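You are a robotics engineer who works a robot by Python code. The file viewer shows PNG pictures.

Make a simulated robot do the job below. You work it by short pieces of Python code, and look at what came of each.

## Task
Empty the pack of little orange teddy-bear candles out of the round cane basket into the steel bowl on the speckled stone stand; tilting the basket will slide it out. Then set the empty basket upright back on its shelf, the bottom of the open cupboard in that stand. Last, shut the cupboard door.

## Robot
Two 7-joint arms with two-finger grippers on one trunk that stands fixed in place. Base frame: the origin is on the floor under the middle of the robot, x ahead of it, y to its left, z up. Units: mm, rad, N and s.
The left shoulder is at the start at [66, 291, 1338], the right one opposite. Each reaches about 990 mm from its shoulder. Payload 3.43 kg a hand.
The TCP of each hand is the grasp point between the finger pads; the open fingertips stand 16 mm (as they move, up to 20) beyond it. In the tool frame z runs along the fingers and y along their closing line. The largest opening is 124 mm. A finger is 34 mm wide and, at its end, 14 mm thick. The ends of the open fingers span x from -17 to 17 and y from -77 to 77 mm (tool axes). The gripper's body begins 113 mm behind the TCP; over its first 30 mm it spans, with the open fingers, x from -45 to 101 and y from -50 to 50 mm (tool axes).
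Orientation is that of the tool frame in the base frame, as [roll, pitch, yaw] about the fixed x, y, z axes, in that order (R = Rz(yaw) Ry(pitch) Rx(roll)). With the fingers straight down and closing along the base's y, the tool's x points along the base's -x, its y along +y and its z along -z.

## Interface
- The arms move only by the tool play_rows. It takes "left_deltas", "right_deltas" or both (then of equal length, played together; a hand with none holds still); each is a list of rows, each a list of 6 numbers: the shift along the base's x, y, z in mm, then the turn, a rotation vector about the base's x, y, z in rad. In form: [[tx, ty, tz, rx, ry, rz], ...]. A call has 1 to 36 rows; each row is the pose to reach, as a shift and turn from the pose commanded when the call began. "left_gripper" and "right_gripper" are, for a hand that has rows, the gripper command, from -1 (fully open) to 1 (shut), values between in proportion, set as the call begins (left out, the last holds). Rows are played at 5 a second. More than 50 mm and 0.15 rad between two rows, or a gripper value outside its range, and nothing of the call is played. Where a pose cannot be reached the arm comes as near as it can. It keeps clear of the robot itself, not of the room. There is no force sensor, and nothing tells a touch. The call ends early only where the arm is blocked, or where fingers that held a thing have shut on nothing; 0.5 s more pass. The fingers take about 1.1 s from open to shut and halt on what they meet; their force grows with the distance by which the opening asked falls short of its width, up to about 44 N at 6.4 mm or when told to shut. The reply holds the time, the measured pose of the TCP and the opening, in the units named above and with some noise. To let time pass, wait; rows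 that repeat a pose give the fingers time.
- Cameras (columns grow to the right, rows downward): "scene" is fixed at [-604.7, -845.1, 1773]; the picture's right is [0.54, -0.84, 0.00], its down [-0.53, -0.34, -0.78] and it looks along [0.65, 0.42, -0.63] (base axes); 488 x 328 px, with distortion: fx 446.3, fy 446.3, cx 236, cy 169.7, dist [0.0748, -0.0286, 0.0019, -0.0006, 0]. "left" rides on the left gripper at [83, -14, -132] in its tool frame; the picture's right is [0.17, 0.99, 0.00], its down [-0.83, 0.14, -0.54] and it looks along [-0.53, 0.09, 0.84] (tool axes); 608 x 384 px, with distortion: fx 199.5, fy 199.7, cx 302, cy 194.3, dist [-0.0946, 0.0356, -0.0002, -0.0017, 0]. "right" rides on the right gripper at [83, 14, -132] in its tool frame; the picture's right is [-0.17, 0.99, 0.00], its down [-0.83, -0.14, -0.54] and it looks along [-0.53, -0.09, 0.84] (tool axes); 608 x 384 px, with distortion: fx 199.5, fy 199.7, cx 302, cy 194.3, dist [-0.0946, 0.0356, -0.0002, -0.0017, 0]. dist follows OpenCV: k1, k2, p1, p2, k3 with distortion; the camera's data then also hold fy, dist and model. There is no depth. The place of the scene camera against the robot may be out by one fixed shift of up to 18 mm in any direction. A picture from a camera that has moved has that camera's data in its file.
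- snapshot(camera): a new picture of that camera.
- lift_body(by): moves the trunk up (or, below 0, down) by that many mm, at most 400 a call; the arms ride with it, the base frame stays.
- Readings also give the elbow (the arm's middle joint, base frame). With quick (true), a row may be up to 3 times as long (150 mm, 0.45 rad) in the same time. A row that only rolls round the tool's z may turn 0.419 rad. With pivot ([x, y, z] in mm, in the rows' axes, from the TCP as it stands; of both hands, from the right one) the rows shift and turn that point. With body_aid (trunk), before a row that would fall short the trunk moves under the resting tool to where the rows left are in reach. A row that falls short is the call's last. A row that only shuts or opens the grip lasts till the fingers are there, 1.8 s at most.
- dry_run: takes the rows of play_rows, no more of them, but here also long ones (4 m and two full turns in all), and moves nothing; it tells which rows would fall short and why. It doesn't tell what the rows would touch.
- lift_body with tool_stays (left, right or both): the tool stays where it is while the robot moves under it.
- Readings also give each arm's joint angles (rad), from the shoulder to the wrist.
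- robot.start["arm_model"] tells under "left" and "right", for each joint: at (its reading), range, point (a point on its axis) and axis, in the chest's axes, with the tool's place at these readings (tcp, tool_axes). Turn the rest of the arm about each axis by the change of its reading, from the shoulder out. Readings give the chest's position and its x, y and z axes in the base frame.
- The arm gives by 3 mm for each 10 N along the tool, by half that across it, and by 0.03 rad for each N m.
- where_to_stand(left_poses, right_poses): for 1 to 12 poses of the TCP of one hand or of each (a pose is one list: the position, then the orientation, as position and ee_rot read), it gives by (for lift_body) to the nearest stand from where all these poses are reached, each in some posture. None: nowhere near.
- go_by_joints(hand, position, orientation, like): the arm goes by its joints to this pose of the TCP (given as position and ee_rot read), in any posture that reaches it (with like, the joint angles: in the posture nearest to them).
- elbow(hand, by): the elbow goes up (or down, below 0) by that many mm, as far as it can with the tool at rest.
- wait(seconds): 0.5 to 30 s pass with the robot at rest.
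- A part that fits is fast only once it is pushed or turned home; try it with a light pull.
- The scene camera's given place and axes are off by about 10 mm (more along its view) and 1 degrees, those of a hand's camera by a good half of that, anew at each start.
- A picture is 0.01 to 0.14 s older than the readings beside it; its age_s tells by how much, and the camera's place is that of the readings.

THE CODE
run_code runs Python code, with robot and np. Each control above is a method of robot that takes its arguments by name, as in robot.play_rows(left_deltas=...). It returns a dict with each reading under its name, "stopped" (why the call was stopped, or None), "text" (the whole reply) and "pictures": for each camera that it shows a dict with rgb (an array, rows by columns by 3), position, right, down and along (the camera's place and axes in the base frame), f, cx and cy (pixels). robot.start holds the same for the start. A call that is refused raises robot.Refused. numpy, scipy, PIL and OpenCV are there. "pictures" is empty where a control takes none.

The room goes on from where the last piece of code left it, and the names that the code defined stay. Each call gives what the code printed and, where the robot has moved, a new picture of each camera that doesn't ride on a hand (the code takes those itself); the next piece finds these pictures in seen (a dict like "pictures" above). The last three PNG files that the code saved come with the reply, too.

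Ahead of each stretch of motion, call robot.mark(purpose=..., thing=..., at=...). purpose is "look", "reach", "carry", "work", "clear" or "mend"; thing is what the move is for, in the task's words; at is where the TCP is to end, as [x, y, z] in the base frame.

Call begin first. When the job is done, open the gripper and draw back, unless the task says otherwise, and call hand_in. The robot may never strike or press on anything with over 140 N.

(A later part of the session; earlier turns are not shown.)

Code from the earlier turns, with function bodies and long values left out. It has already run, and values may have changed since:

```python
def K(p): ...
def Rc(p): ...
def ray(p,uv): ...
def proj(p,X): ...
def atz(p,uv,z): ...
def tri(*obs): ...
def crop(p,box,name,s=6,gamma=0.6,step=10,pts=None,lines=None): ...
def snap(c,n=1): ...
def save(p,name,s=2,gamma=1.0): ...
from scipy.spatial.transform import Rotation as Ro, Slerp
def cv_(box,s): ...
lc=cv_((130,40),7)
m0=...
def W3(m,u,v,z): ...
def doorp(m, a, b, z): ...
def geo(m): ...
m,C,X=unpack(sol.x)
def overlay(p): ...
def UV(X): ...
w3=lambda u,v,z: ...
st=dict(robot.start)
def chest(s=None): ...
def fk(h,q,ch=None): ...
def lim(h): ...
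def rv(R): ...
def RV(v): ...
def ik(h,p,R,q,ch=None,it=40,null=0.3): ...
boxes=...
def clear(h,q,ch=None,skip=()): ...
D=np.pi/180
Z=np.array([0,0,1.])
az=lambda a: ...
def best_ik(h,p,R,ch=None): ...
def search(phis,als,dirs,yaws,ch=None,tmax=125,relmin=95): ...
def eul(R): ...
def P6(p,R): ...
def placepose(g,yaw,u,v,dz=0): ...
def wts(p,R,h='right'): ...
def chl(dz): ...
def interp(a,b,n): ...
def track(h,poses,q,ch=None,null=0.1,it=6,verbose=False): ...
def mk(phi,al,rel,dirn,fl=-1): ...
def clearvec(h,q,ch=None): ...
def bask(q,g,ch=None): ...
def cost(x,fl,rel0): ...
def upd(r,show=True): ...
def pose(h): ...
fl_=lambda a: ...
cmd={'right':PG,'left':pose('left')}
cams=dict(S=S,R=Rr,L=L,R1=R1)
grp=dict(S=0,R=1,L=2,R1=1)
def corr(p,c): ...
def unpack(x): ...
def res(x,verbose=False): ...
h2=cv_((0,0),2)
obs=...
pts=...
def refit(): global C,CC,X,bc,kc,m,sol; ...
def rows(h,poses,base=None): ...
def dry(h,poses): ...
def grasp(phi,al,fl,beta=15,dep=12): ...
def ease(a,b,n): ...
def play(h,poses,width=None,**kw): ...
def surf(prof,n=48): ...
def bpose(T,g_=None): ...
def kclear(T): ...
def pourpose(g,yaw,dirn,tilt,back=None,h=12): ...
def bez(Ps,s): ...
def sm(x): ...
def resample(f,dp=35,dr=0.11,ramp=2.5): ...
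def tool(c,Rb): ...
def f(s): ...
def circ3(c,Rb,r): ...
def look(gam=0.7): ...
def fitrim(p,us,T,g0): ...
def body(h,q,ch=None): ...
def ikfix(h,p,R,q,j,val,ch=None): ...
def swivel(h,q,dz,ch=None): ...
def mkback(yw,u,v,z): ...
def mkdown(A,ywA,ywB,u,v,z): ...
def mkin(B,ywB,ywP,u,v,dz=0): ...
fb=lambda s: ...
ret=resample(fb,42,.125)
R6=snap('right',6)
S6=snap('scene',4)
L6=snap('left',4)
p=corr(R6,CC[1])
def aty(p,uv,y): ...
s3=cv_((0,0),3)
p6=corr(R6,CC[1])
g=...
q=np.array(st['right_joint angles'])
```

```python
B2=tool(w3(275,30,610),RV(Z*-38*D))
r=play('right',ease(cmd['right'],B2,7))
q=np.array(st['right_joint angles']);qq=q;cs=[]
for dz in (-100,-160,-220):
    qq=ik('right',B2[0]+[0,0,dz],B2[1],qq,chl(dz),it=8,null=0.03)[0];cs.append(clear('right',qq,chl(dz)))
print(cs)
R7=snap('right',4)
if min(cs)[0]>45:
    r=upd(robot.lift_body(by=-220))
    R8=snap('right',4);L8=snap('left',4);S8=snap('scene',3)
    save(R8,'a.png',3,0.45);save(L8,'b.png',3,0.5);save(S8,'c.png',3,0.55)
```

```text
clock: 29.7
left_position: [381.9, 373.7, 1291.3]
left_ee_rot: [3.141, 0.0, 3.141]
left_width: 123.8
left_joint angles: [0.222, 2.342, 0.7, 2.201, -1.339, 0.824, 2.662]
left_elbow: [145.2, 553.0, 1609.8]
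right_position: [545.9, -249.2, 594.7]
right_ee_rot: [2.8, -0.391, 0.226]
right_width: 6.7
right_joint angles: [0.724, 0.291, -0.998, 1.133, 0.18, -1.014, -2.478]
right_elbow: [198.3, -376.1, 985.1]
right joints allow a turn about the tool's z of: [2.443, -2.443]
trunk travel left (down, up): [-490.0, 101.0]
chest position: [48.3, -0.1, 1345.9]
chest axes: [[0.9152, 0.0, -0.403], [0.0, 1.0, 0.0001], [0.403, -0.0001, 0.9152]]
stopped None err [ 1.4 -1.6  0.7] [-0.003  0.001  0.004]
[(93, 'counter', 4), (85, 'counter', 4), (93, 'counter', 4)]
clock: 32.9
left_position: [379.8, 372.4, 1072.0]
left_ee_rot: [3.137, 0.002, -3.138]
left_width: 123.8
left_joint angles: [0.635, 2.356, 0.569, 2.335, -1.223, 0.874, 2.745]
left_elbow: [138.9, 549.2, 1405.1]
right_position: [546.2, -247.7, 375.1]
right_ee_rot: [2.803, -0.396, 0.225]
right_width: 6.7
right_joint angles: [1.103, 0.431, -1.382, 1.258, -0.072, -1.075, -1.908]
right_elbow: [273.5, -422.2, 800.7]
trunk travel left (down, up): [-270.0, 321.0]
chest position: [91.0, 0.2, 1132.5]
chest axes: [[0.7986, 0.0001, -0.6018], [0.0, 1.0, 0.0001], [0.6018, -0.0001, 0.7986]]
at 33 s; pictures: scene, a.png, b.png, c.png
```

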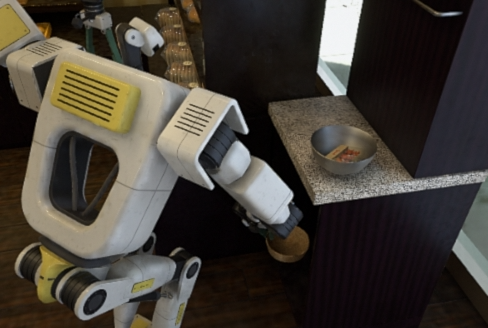

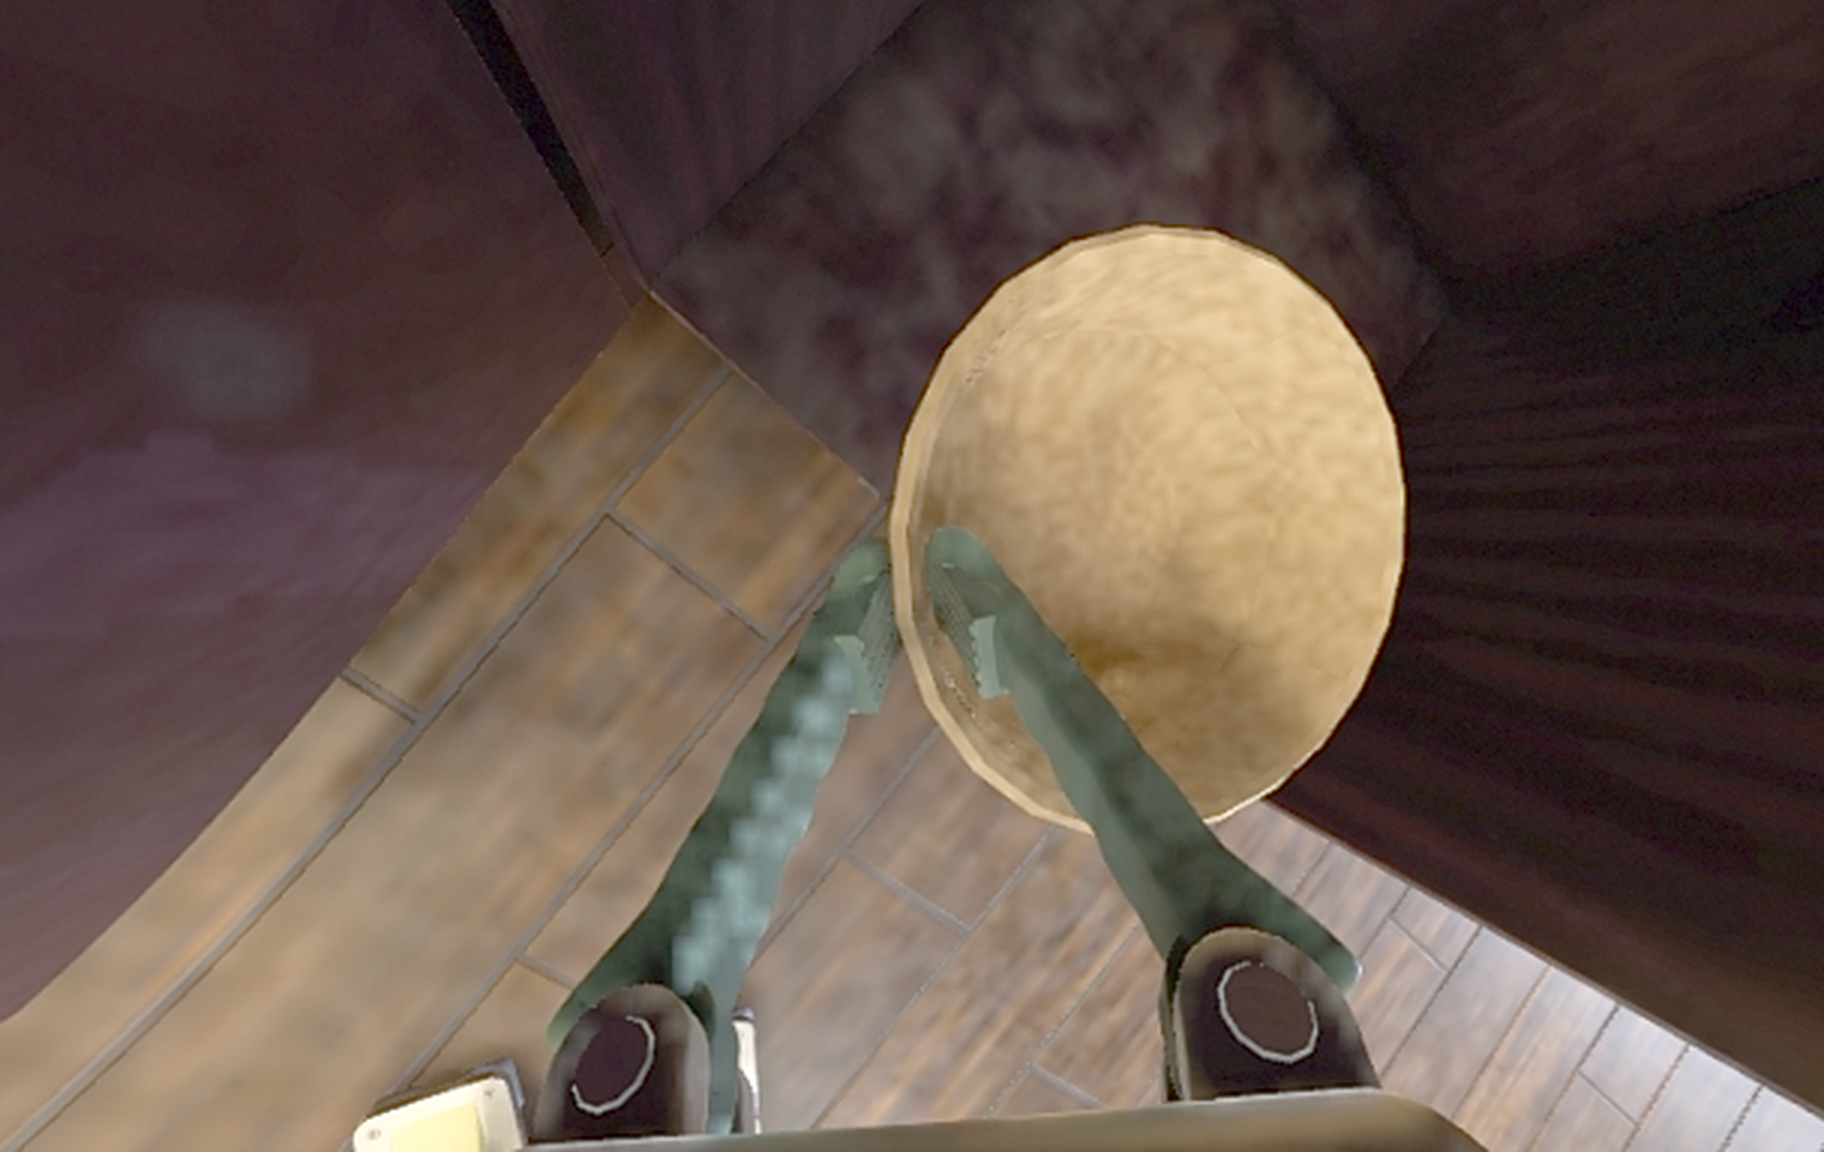

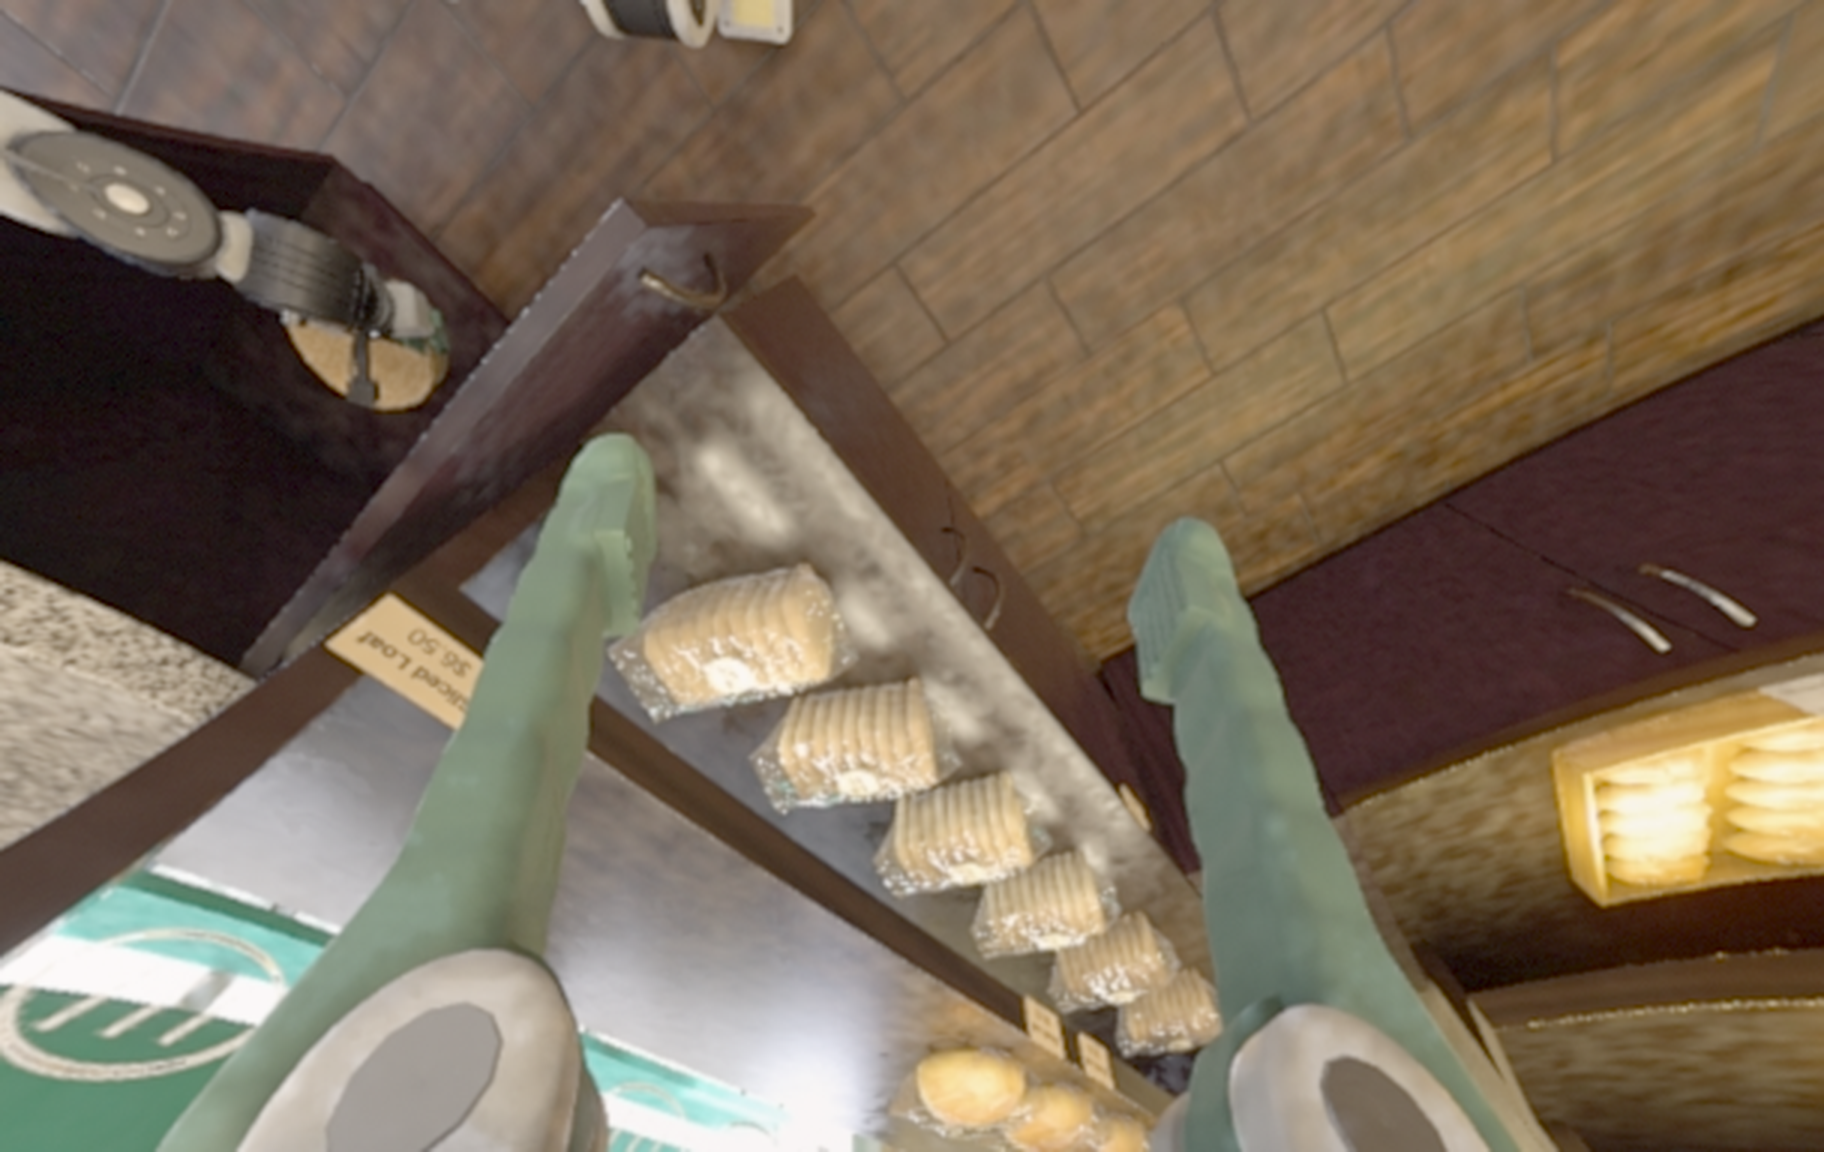

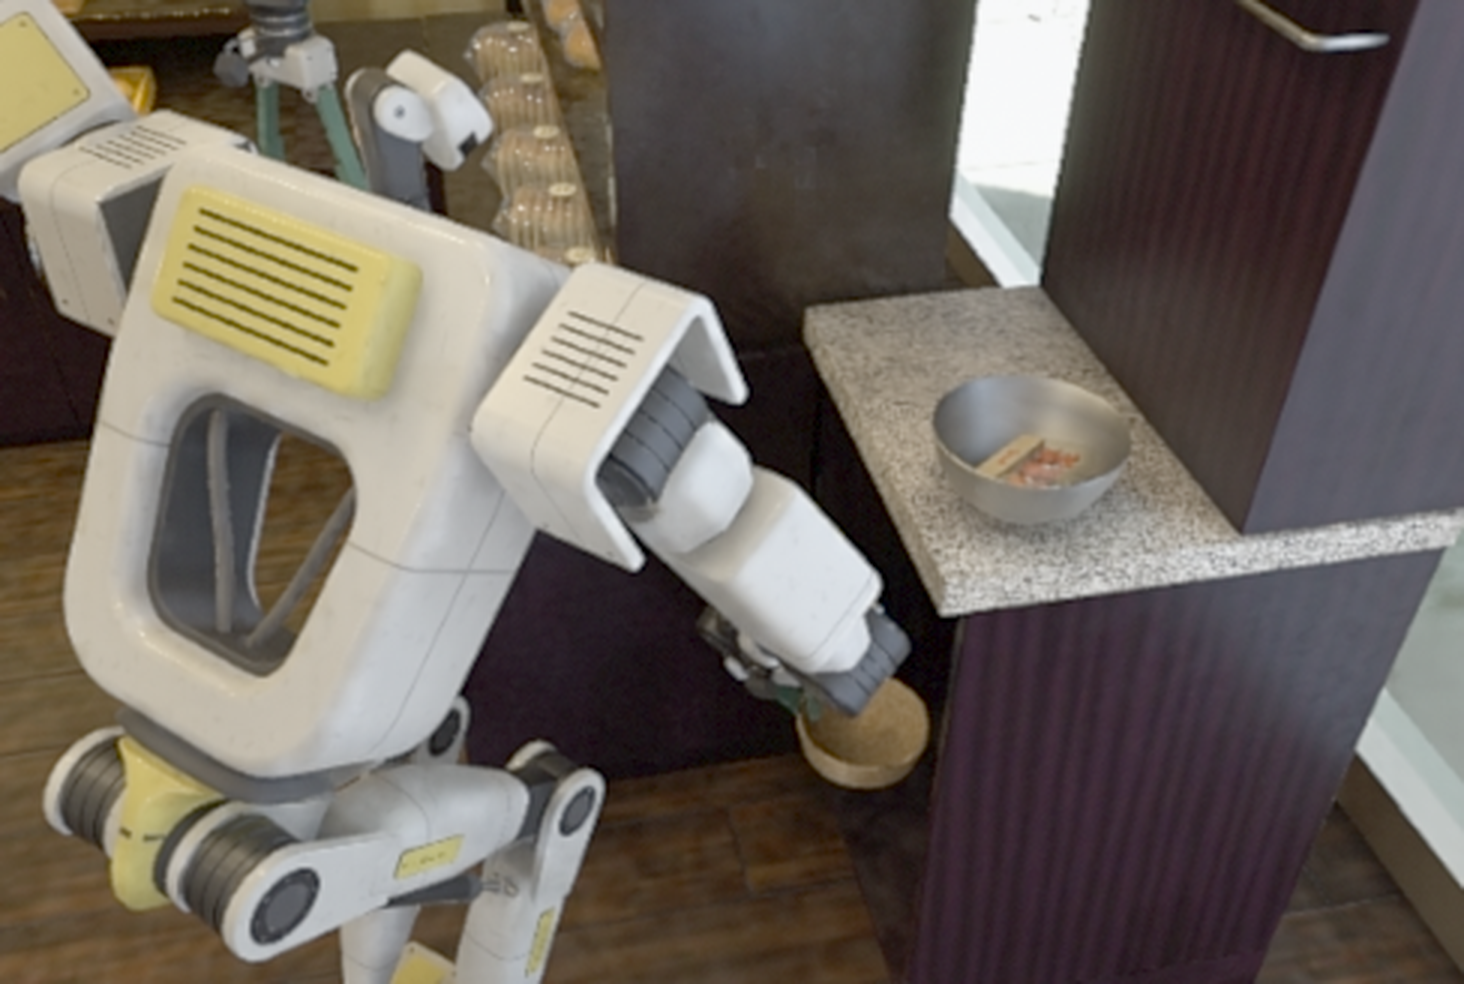

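```python
cmd['right']=pose('right');cmd['left']=pose('left')
def chl(dz):
    k=-dz/220;return np.array([48.4+42.6*k,0,1345.5-213*k]),RV([0,0.4154+0.2304*k,0])
q0=np.array([0.724,0.291,-0.998,1.133,0.18,-1.014,-2.478])
for nl in (0,0.1,0.3,1):
    qq=q0
    for dz in np.linspace(0,-220,12)[1:]:qq=ik('right',B2[0]+[0,0,dz],B2[1],qq,chl(dz),it=6,null=nl)[0]
    print(nl,qq.round(2))
print(clear('right',st['right_joint angles']))
cams.update(R6=R6,R8=R8,L8=L8,R7=R7);grp.update(R6=1,R8=1,L8=2,R7=1)
crop(R8,(130,0,330,190),'a.png',7,0.45)
crop(R7,(100,20,400,260),'b.png',5,0.45)
crop(L8,(60,20,300,240),'c.png',6,0.45)
```

```text
0 [ 0.88  0.34 -1.04  1.24  0.28 -1.05 -2.51]
0.1 [ 0.97  0.39 -1.17  1.25  0.14 -1.07 -2.26]
0.3 [ 1.05  0.42 -1.29  1.25  0.01 -1.08 -2.05]
1 [ 1.13  0.43 -1.42  1.25 -0.13 -1.07 -1.83]
(27, 'counter', 4)
at 33 s; pictures: a.png, b.png, c.png
```

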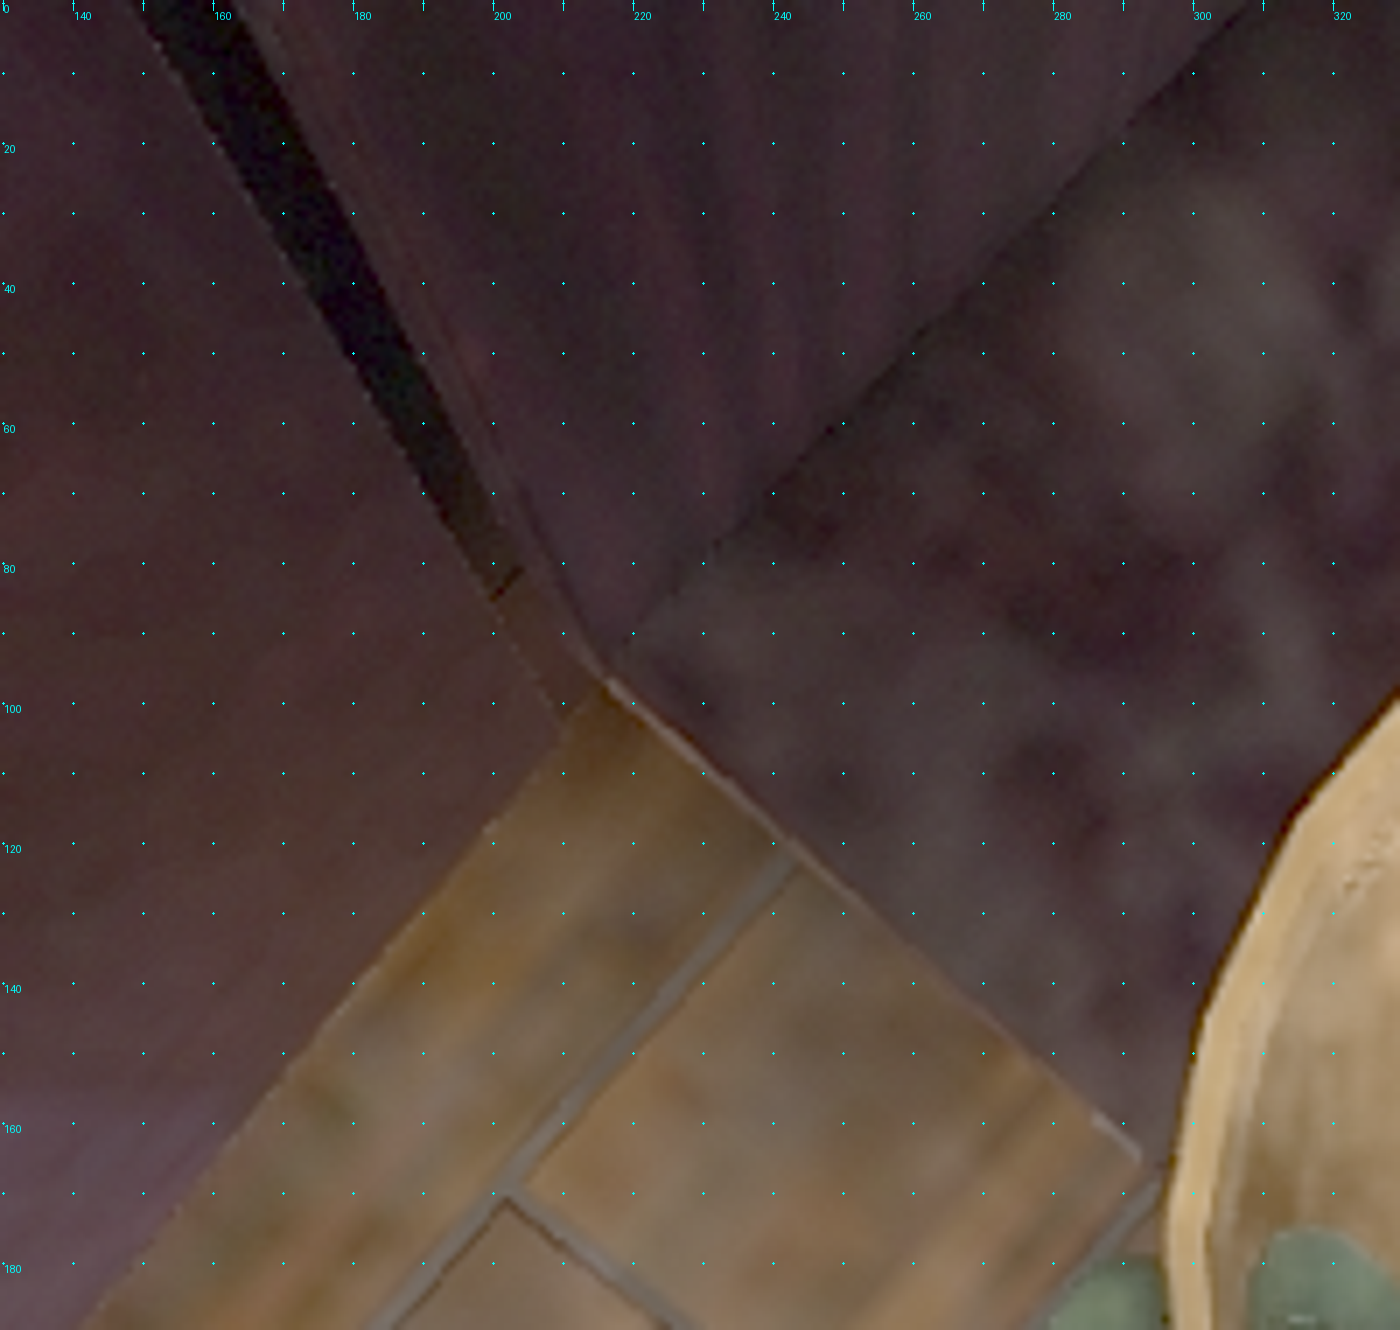

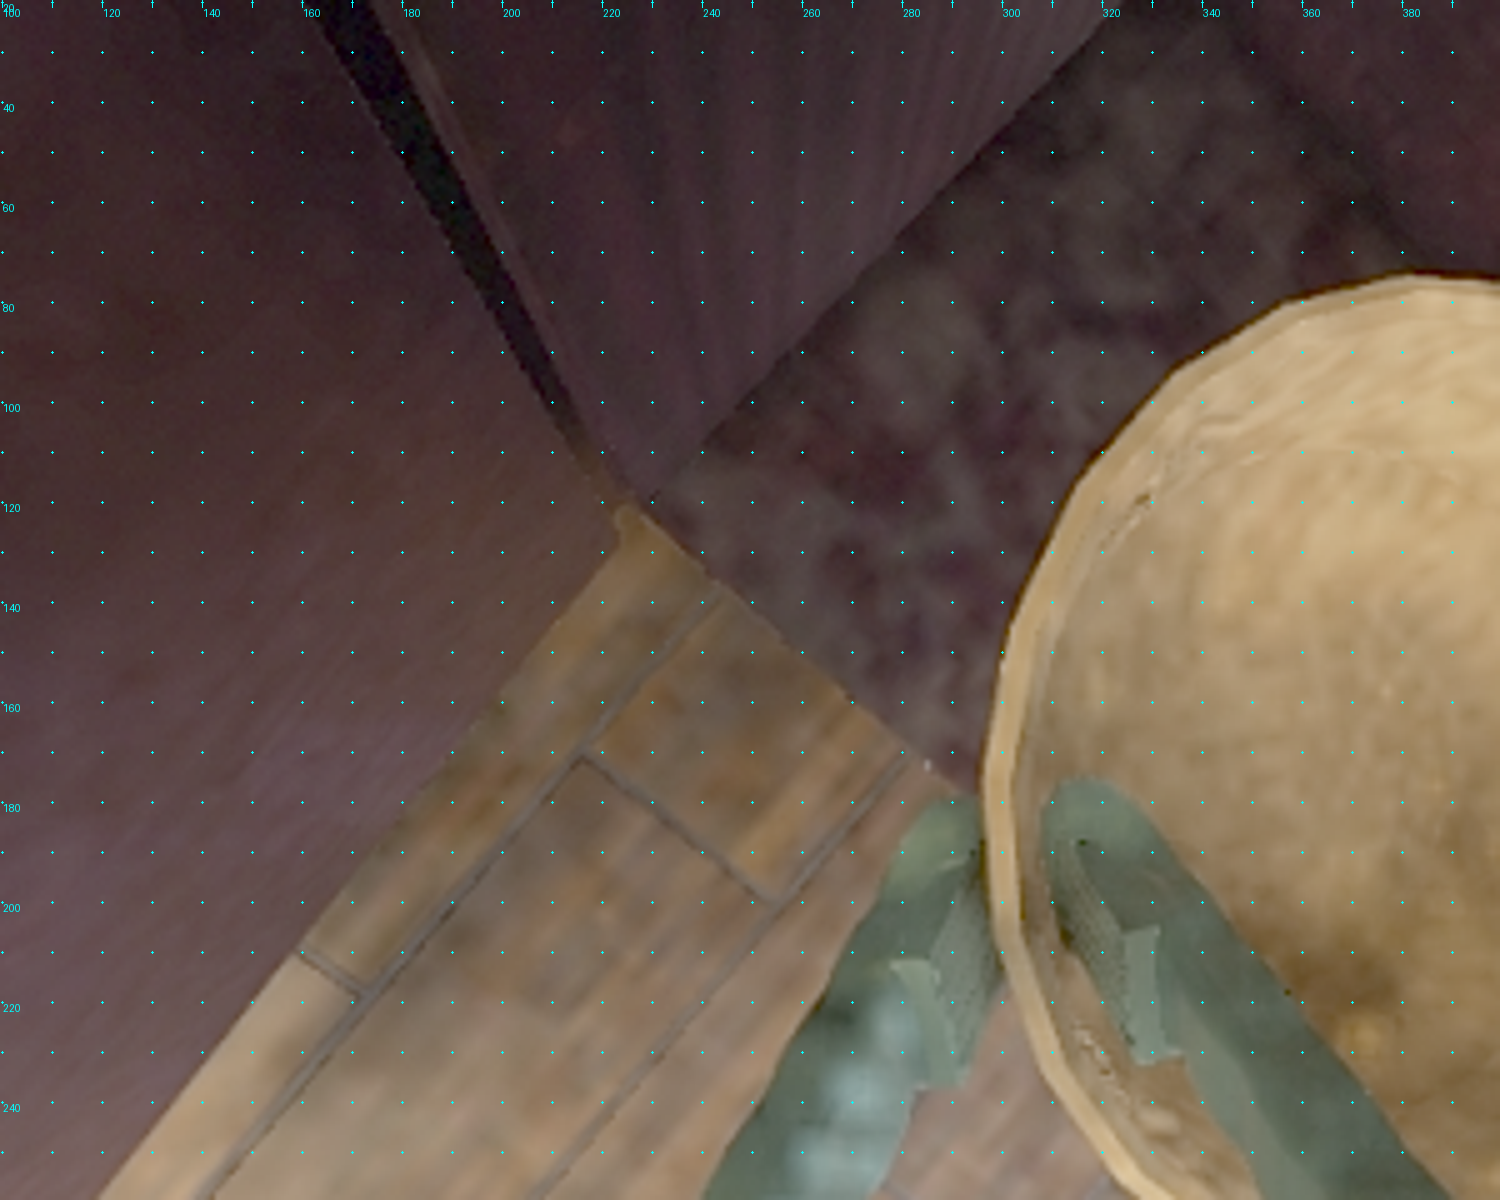

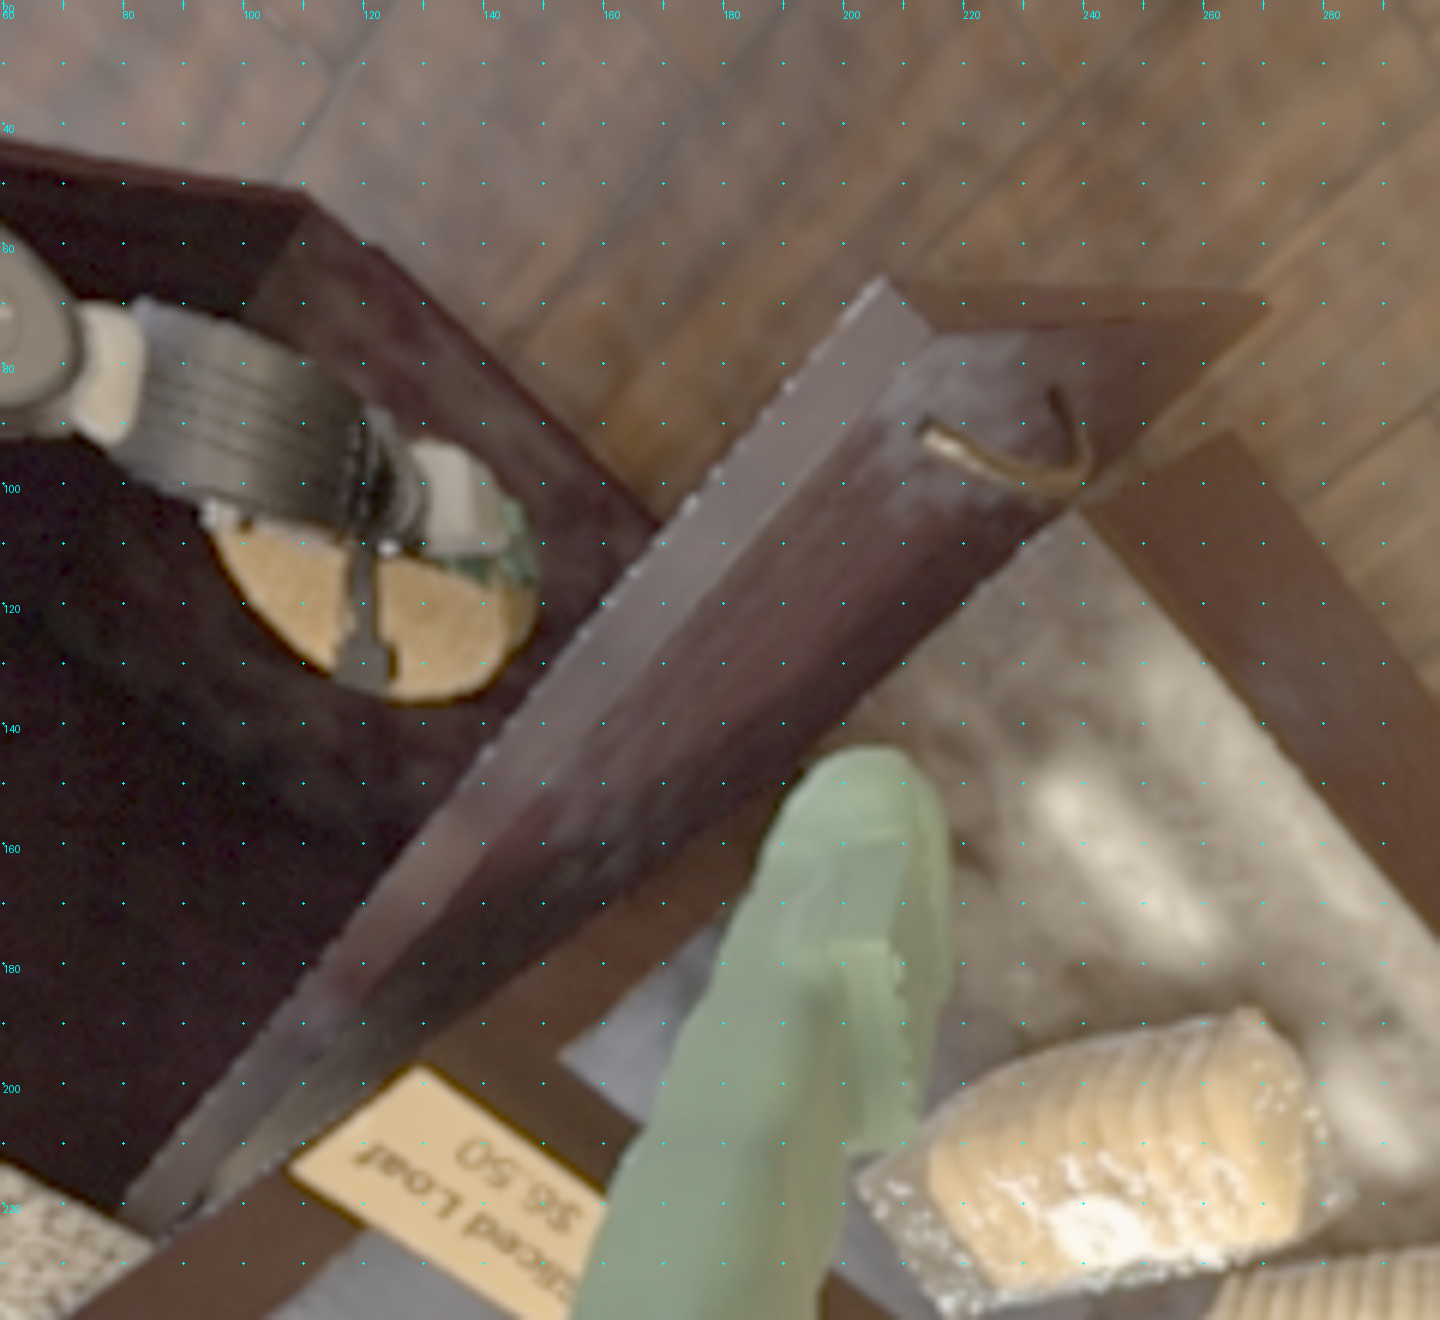

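```python
e8=cv_((130,0),7);e7=cv_((100,20),5);l8=cv_((60,20),6)
m0['ul']=515;m['ul']=515;m0['ve']=30;m['ve']=30;keys=list(m0)
geo_old=geo
def geo(m):
    g=geo_old(m);w=lambda *a:W3(m,*a)
    g['fl']=(w(m['ul'],m['v0'],m['zf']),w(m['ul'],m['vb'],m['zf']))
    g['deo']=(doorp(m,m['dw'],m['dt'],m['dzb']),doorp(m,m['dw'],m['dt'],m['dzt']))
    g['lvi']=(w(m['ul'],m['v0'],m['zf']),w(m['ul'],m['v0'],830))
    return g
obs+=[('R8','ff',e8((612,686),(800,858),(1135,1160))),('R8','fl',e8((715,550),(950,310),(1240,8))),('R8','fb',s3((1290,40),(1350,130),(1415,225))),('R8','fr',s3((1435,335),(1398,385))),
('R8','dbi',e8((555,745),(340,1005),(85,1322))+s3((10,1018))),('R8','dh',e8((130,0),(355,380),(560,718))),('R8','cv',s3((1270,802),(1820,1112))),
('R7','ff',e7((650,520),(785,642),(930,770))),('R7','fl',e7((700,445),(900,235),(1095,20))),('R7','fb',e7((1235,40),(1415,255))),('R7','dbi',e7((615,550),(300,948),(100,1195))),('R7','dh',e7((302,0),(555,425))),
('R6','fl',s3((960,212),(1260,72))),('R6','ff',s3((905,250),(945,335))),('R6','dbi',s3((890,240),(425,508))),('R6','dei',s3((425,508),(5,518))),('R6','cv',s3((1335,752),(1820,967))),
('L8','dti',l8((882,277),(580,632),(130,1195))),('L8','dto',l8((935,335),(735,565),(215,1185))),('L8','det',l8((885,277),(935,335))),('L8','dei',l8((885,277),(1262,292))),('L8','deo',l8((935,335),(1100,320))),('L8','cv',l8((5,140),(300,190))),('L8','ff',l8((400,268),(655,520))),('L8','fr',l8((298,220),(248,305)))]
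pts+=[('j1',[('R8',e8((507,1188))[0]),('R7',e7((581,757))[0]),('R6',s3((800,367))[0])],[580,-170,0]),('j2',[('R8',s3((771,639))[0]),('R7',e7((777,907))[0]),('R6',s3((867,494))[0])],[480,-270,0]),
('j3',[('R8',s3((418,718))[0]),('R7',e7((368,997))[0]),('R6',s3((625,453))[0])],[480,-70,0]),
('h1',[('L8',l8((925,425))[0]),('L',lc((800,312))[0])],[360,190,780]),('h2',[('L8',l8((1055,390))[0]),('L',lc((872,288))[0])],[360,190,680]),('low',[('L8',l8((1072,508))[0]),('L',lc((880,395))[0])],[410,200,600])]
res_old=res
def res(x,verbose=False):
    r=res_old(x,verbose);X=x[len(keys)+18:].reshape(-1,3)
    return np.r_[r,[Xi[2]/2 for (n,_,_),Xi in zip(pts,X) if n[0]=='j']]
refit()
```

```text
S cfb [-0.6  0.5 -1.6]
S cfar [-0.3  1.2]
S usb [-0.3  1.3]
S ff [-0.7  1.  -0.2]
S dti [0.1 1.7 0.6]
S dh [0.7 1.  0.5]
S sv [-0.2 -1. ]
R ff [0.4 1. ]
R dbi [ 0.2 -1.9]
R dei [0.1 0.9 0.9]
L fb [-0.9 -2.1]
R1 cft [0.9 0.1]
R1 dti [-0.2  1.1 -0.1]
R1 dei [-0.4  1.2]
R1 dbi [1.3 0.8]
R8 ff [-0.  -0.5 -0.9]
R8 fb [0.7 1.1 1.8]
R8 fr [1.4 1.3]
R8 cv [-1.7 -1.2]
R7 fl [-0.2  0.2 -0.9]
R7 fb [-1.  -0.6]
R6 ff [-0.8 -1.3]
R6 dbi [2.2 0. ]
L8 ff [-1.6 -1.7]
S b [-0.3  0.1  0.4  0.6  1.2 -0.1 -0.2 -0.1]
S k [ 0.9  0.3 -0.1  0.4  0.7  0.2  0.4  0.7]
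R b [-0.4 -0.8  0.5  0.2 -0.2 -0.4 -0.7 -0.2]
R k [-0.3 -0.5  0.   0.1  0.3  0.2  0.8 -0.1]
L k [-0.2 -0.   0.2  0.1  0.9  0.2  0.1  1.2]
R1 k [-0.1  0.2  0.2 -0.2 -0.2 -0.7  0.  -0.   0.1 -0.1 -0.6 -0.3  0.5 -0.5 -1.2]
R1 b [-0.9  1.   0.8 -0.6  0.2  1.5]
label S [0.2 0.9]
label R [ 0.3 -0. ]
label L [-0.3 -0. ]
label R1 [ 0.  -0.3]
foot1 R [0.1 0.6]
foot1 L [ 0.1 -0.6]
foot2 R [-0.1 -0.1]
foot2 L [-0.  -0.1]
pk1 L [-0.2 -0. ]
pk1 R [-0.5  0.6]
pk1 R1 [-0.7 -0.2]
pk2 L [0.1 0.6]
pk2 S [ 0.4 -0.3]
pk2 R1 [-0.3  0.3]
pk3 S [-0.9  0.1]
pk3 R1 [0.3 0. ]
j1 R8 [-0.3  0.5]
j1 R7 [ 0.7 -1.2]
j1 R6 [-0.3  0.1]
j2 R8 [-0.2  0.2]
j2 R7 [-0.1 -0.5]
j2 R6 [0.3 0.3]
j3 R8 [0.4 0.3]
j3 R7 [-0.2 -0.7]
j3 R6 [-0.4 -0. ]
h1 L8 [0.3 0.1]
h1 L [-0.4 -0.3]
h2 L8 [ 0.  -0.1]
h2 L [-0.1  0.1]
low L8 [0.2 0.1]
low L [-0.2 -0.2]
ox=336.8±1, oy=-498.9±1, th=0.789, H=889.0±2, t=49.5±2, W=533.2±2, Du=311.5±1, uu=4.5±2, u0=6.1±2, v0=27.9±1, zf=117.8±4, wt=14.9±2, vb=538.3±5, hu=512.6±2, hv=11.5±1, da=-0.035, dw=523.5±2, dzt=840.7±3, dzb=109.7±5, dt=16.6±1, bu=117.6±1, bv=119.8±1, br=98.3±0, bz=973.1±2, ku=385.1±2, kv=107.6±1, kr=88.6±0, kz=960.7±2, Us=549.9±2, Vs=-235.5±1, ul=514.4±2, ve=30.0±120
[[-2.049  1.903 -1.753 -0.003 -0.008 -0.003]
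 [-1.58  -2.576 -6.097  0.002  0.007 -0.   ]
 [-2.868  2.117  9.061 -0.004 -0.001  0.01 ]]
[[ 386.172  136.155  939.674]
 [  81.981 -400.412   30.058]
 [ 302.341 -623.628   25.63 ]
 [ 330.939  149.334  937.914]
 [ 441.372  151.473  936.131]
 [ 445.043   72.049  911.473]
 [ 464.267 -112.326    0.057]
 [ 291.317 -112.444   -0.037]
 [ 470.517 -338.882    0.126]
 [ 515.29  -473.461  782.986]
 [ 515.342 -475.985  643.476]
 [ 551.979 -439.12   614.613]]
[ 684.494 -301.313  960.66 ] [ 504.711 -499.829  973.104]
at 33 s; pictures: none, as the robot has not moved
```

```python
ZP=m['zf']+m['kz']-m['H'];print(ZP);boxes['fl']=([2,28,0],[540,540,m['zf']])
qn=np.array(st['right_joint angles'])
def simlift(q,T,d0,d1):
    cl=(1e9,);n=max(1,int(abs(d1-d0)/20))
    for dz in np.linspace(d0,d1,n+1)[1:]:
        q=ik('right',T[0]+[0,0,dz-d0],T[1],q,chl(dz),it=6,null=0.7)[0];cl=min(cl,clear('right',q,chl(dz)))
    return q,(T[0]+[0,0,d1-d0],T[1]),cl
def mkin(B,ywB,ywP,u,v,z,zc):
    c0=bpose(B)[0];c1=w3(u,v,z)
    return lambda s:tool(bez([c0,w3(u,v-10,zc),c1],s),RV(Z*(ywB+(ywP-ywB)*sm(s))*D))
for de in (0,-40,-55):
    q=swivel('right',qn,de) if de else qn;print('elbow',de,q.round(2),fk('right',q)[2][3].round())
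    for tot in (-340,-360):
        q1,T1,cl=simlift(q,cmd['right'],-220,tot);inn=resample(mkin(T1,-38,-38,290,155,ZP,ZP+60),30,.1);c=track('right',inn,q1,chl(tot),null=0.02)
        print('  opt1',tot,cl,q1.round(2),c[:3],c[4][-1].round(2))
        T2=tool(w3(290,155,ZP+15-220-tot),RV(Z*-38*D));c=track('right',ease(cmd['right'],T2,7),q,null=0.02);q1,T1,cl=simlift(c[4][-1],T2,-220,tot)
        print('  opt4',tot,c[:3],c[4][-1].round(2),cl,q1.round(2))
```

```text
189.4767720473542
elbow 0 [ 1.1   0.43 -1.38  1.26 -0.07 -1.08 -1.91] [ 273. -423.  798.]
  opt1 -340 (28, 'wr', 4) [ 1.24  0.46 -1.45  1.3  -0.07 -1.09 -1.85] (0.27, (25, 'wr', 4, 2), 0.0) [ 1.34  0.11 -1.39  0.3  -0.1  -0.46 -1.95]
  opt4 -340 (0.32, (26, 'counter', 4, 0), 0.0) [ 1.24  0.13 -1.33  0.35 -0.12 -0.5  -2.  ] (61, 'counter', 4) [ 1.33  0.23 -1.36  0.56 -0.12 -0.6  -1.95]
  opt1 -360 (25, 'wr', 4) [ 1.26  0.46 -1.45  1.31 -0.07 -1.1  -1.84] (0.6, (18, 'wr', 4, 3), 0.0) [ 1.35  0.27 -1.38  0.64 -0.13 -0.63 -1.92]
  opt4 -360 (0.59, (24, 'counter', 4, 2), 0.0) [ 1.23  0.26 -1.31  0.62 -0.15 -0.64 -1.98] (35, 'counter', 4) [ 1.35  0.33 -1.37  0.76 -0.15 -0.7  -1.91]
elbow -40 [ 0.86  0.32 -1.    1.24  0.33 -1.03 -2.59] [ 202. -386.  759.]
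  opt1 -340 (43, 'wr', 4) [ 1.17  0.45 -1.36  1.3   0.03 -1.1  -2.01] (0.28, (39, 'wr', 4, 2), 0.0) [ 1.32  0.11 -1.28  0.31 -0.06 -0.47 -2.07]
  opt4 -340 (0.33, (80, 'counter', 4, 6), 0.0) [ 1.16  0.1  -0.89  0.36  0.06 -0.52 -2.49] (75, 'counter', 4) [ 1.31  0.23 -1.3   0.56 -0.09 -0.6  -2.02]
  opt1 -360 (38, 'wr', 4) [ 1.2   0.45 -1.38  1.31  0.02 -1.1  -1.98] (0.6, (29, 'wr', 4, 3), 0.0) [ 1.32  0.26 -1.28  0.64 -0.09 -0.64 -2.04]
  opt4 -360 (0.43, (74, 'counter', 4, 6), 0.0) [ 1.09  0.2  -0.87  0.63  0.05 -0.67 -2.51] (50, 'wr', 4) [ 1.32  0.32 -1.3   0.76 -0.12 -0.71 -1.99]
elbow -55 [ 0.74  0.19 -0.76  1.22  0.5  -0.95 -2.97] [ 168. -343.  743.]
  opt1 -340 (45, 'wr', 4) [ 1.16  0.44 -1.35  1.3   0.04 -1.1  -2.02] (0.28, (41, 'wr', 4, 2), 0.0) [ 1.32  0.11 -1.26  0.31 -0.05 -0.47 -2.09]
  opt4 -340 (0.07, (90, 'counter', 4, 6), 0.0) [ 1.14  0.06 -0.7   0.35  0.13 -0.49 -2.71] (79, 'counter', 3) [ 1.31  0.23 -1.29  0.56 -0.09 -0.6  -2.04]
  opt1 -360 (39, 'wr', 4) [ 1.19  0.45 -1.37  1.31  0.03 -1.1  -1.99] (0.6, (30, 'wr', 4, 3), 0.0) [ 1.31  0.26 -1.27  0.64 -0.08 -0.64 -2.05]
  opt4 -360 (0.07, (94, 'counter', 4, 6), 0.0) [ 1.05  0.14 -0.68  0.63  0.14 -0.65 -2.74] (51, 'wr', 4) [ 1.32  0.32 -1.29  0.76 -0.12 -0.71 -2.  ]
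at 33 s; pictures: none, as the robot has not moved
```

```python
c0=bpose(cmd['right'])[0];c1=w3(290,155,ZP+144)
fi=lambda s:tool(bez([c0,w3(285,75,ZP+140),c1],s),RV(Z*-38*D))
inn=resample(fi,30,.1);c=track('right',inn,qn,null=0.02,verbose=True);t=dry('right',inn);print(t)
if t=='every row is in reach':
    r=play('right',inn)
    q1,T1,cl=simlift(np.array(st['right_joint angles']),cmd['right'],-220,-346);print(q1,cl,clear('right',st['right_joint angles']))
    if cl[0]>35 and r['stopped'] is None:
        r=upd(robot.lift_body(by=-126));cmd['right']=pose('right');cmd['left']=pose('left');print(clear('right',st['right_joint angles']),UV(bpose(pose('right'))[0]))
    R9=snap('right',4);L9=snap('left',4);S9=snap('scene',3)
    save(R9,'a.png',3,0.5);save(L9,'b.png',3,0.5);save(S9,'c.png',3,0.55)
```

```text
0 [ 549. -249.  371.] [ 1.11  0.42 -1.37  1.23 -0.08 -1.06 -1.91] 0.0 0.82 (28, 'counter', 4) [ 275. -419.  797.]
1 [ 557. -255.  359.] [ 1.11  0.4  -1.37  1.16 -0.08 -1.01 -1.91] 0.0 0.8 (32, 'counter', 4) [ 278. -411.  796.]
2 [ 573. -266.  342.] [ 1.13  0.36 -1.37  1.03 -0.09 -0.92 -1.92] 0.0 0.76 (37, 'counter', 4) [ 285. -397.  795.]
3 [ 590. -280.  329.] [ 1.15  0.32 -1.36  0.9  -0.09 -0.83 -1.93] 0.0 0.72 (40, 'counter', 4) [ 294. -382.  795.]
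4 [ 609. -295.  321.] [ 1.18  0.28 -1.35  0.76 -0.11 -0.74 -1.95] 0.0 0.68 (42, 'counter', 4) [ 305. -368.  798.]
5 [ 629. -312.  318.] [ 1.21  0.24 -1.34  0.62 -0.13 -0.65 -1.96] 0.0 0.59 (43, 'counter', 4) [ 316. -352.  802.]
6 [ 640. -322.  317.] [ 1.23  0.21 -1.33  0.54 -0.14 -0.6  -1.98] 0.0 0.5 (44, 'counter', 4) [ 324. -342.  805.]
7 [ 644. -325.  317.] [ 1.24  0.2  -1.33  0.5  -0.14 -0.58 -1.98] 0.0 0.47 (44, 'counter', 4) [ 327. -338.  807.]
every row is in reach
clock: 34.9
left_position: [381.4, 373.3, 1072.3]
left_ee_rot: [3.137, 0.002, -3.138]
left_width: 123.8
left_joint angles: [0.634, 2.356, 0.569, 2.335, -1.222, 0.873, 2.745]
left_elbow: [139.8, 552.5, 1403.5]
right_position: [641.0, -325.7, 316.3]
right_ee_rot: [2.804, -0.388, 0.216]
right_width: 6.7
right_joint angles: [1.234, 0.208, -1.333, 0.513, -0.145, -0.585, -1.97]
right_elbow: [329.3, -339.9, 807.4]
right joints allow a turn about the tool's z of: [3.665, -2.269]
trunk travel left (down, up): [-270.0, 321.0]
chest position: [91.1, 0.3, 1132.4]
chest axes: [[0.7986, 0.0, -0.6019], [0.0, 1.0, 0.0], [0.6019, 0.0, 0.7986]]
stopped None err [-3.2 -0.4 -1.1] [-0.     0.005 -0.004]
[ 1.339  0.277 -1.376  0.658 -0.135 -0.647 -1.922] (47, 'counter', 4) (44, 'counter', 4)
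clock: 37.0
left_position: [379.8, 372.9, 946.4]
left_ee_rot: [3.14, 0.004, -3.14]
left_width: 123.8
left_joint angles: [0.899, 2.36, 0.515, 2.414, -1.194, 0.949, 2.773]
left_elbow: [130.6, 552.0, 1268.5]
right_position: [642.5, -325.3, 191.2]
right_ee_rot: [2.802, -0.394, 0.216]
right_width: 6.7
right_joint angles: [1.353, 0.358, -1.51, 0.824, -0.19, -0.719, -1.747]
right_elbow: [353.7, -394.2, 678.2]
trunk travel left (down, up): [-144.0, 447.0]
chest position: [129.0, 0.3, 1000.1]
chest axes: [[0.7263, 0.0, -0.6874], [0.0, 1.0, -0.0001], [0.6874, 0.0001, 0.7263]]
(32, 'wr', 4) [288.487 153.529 207.29 ]
at 37 s; pictures: scene, a.png, b.png, c.png
```

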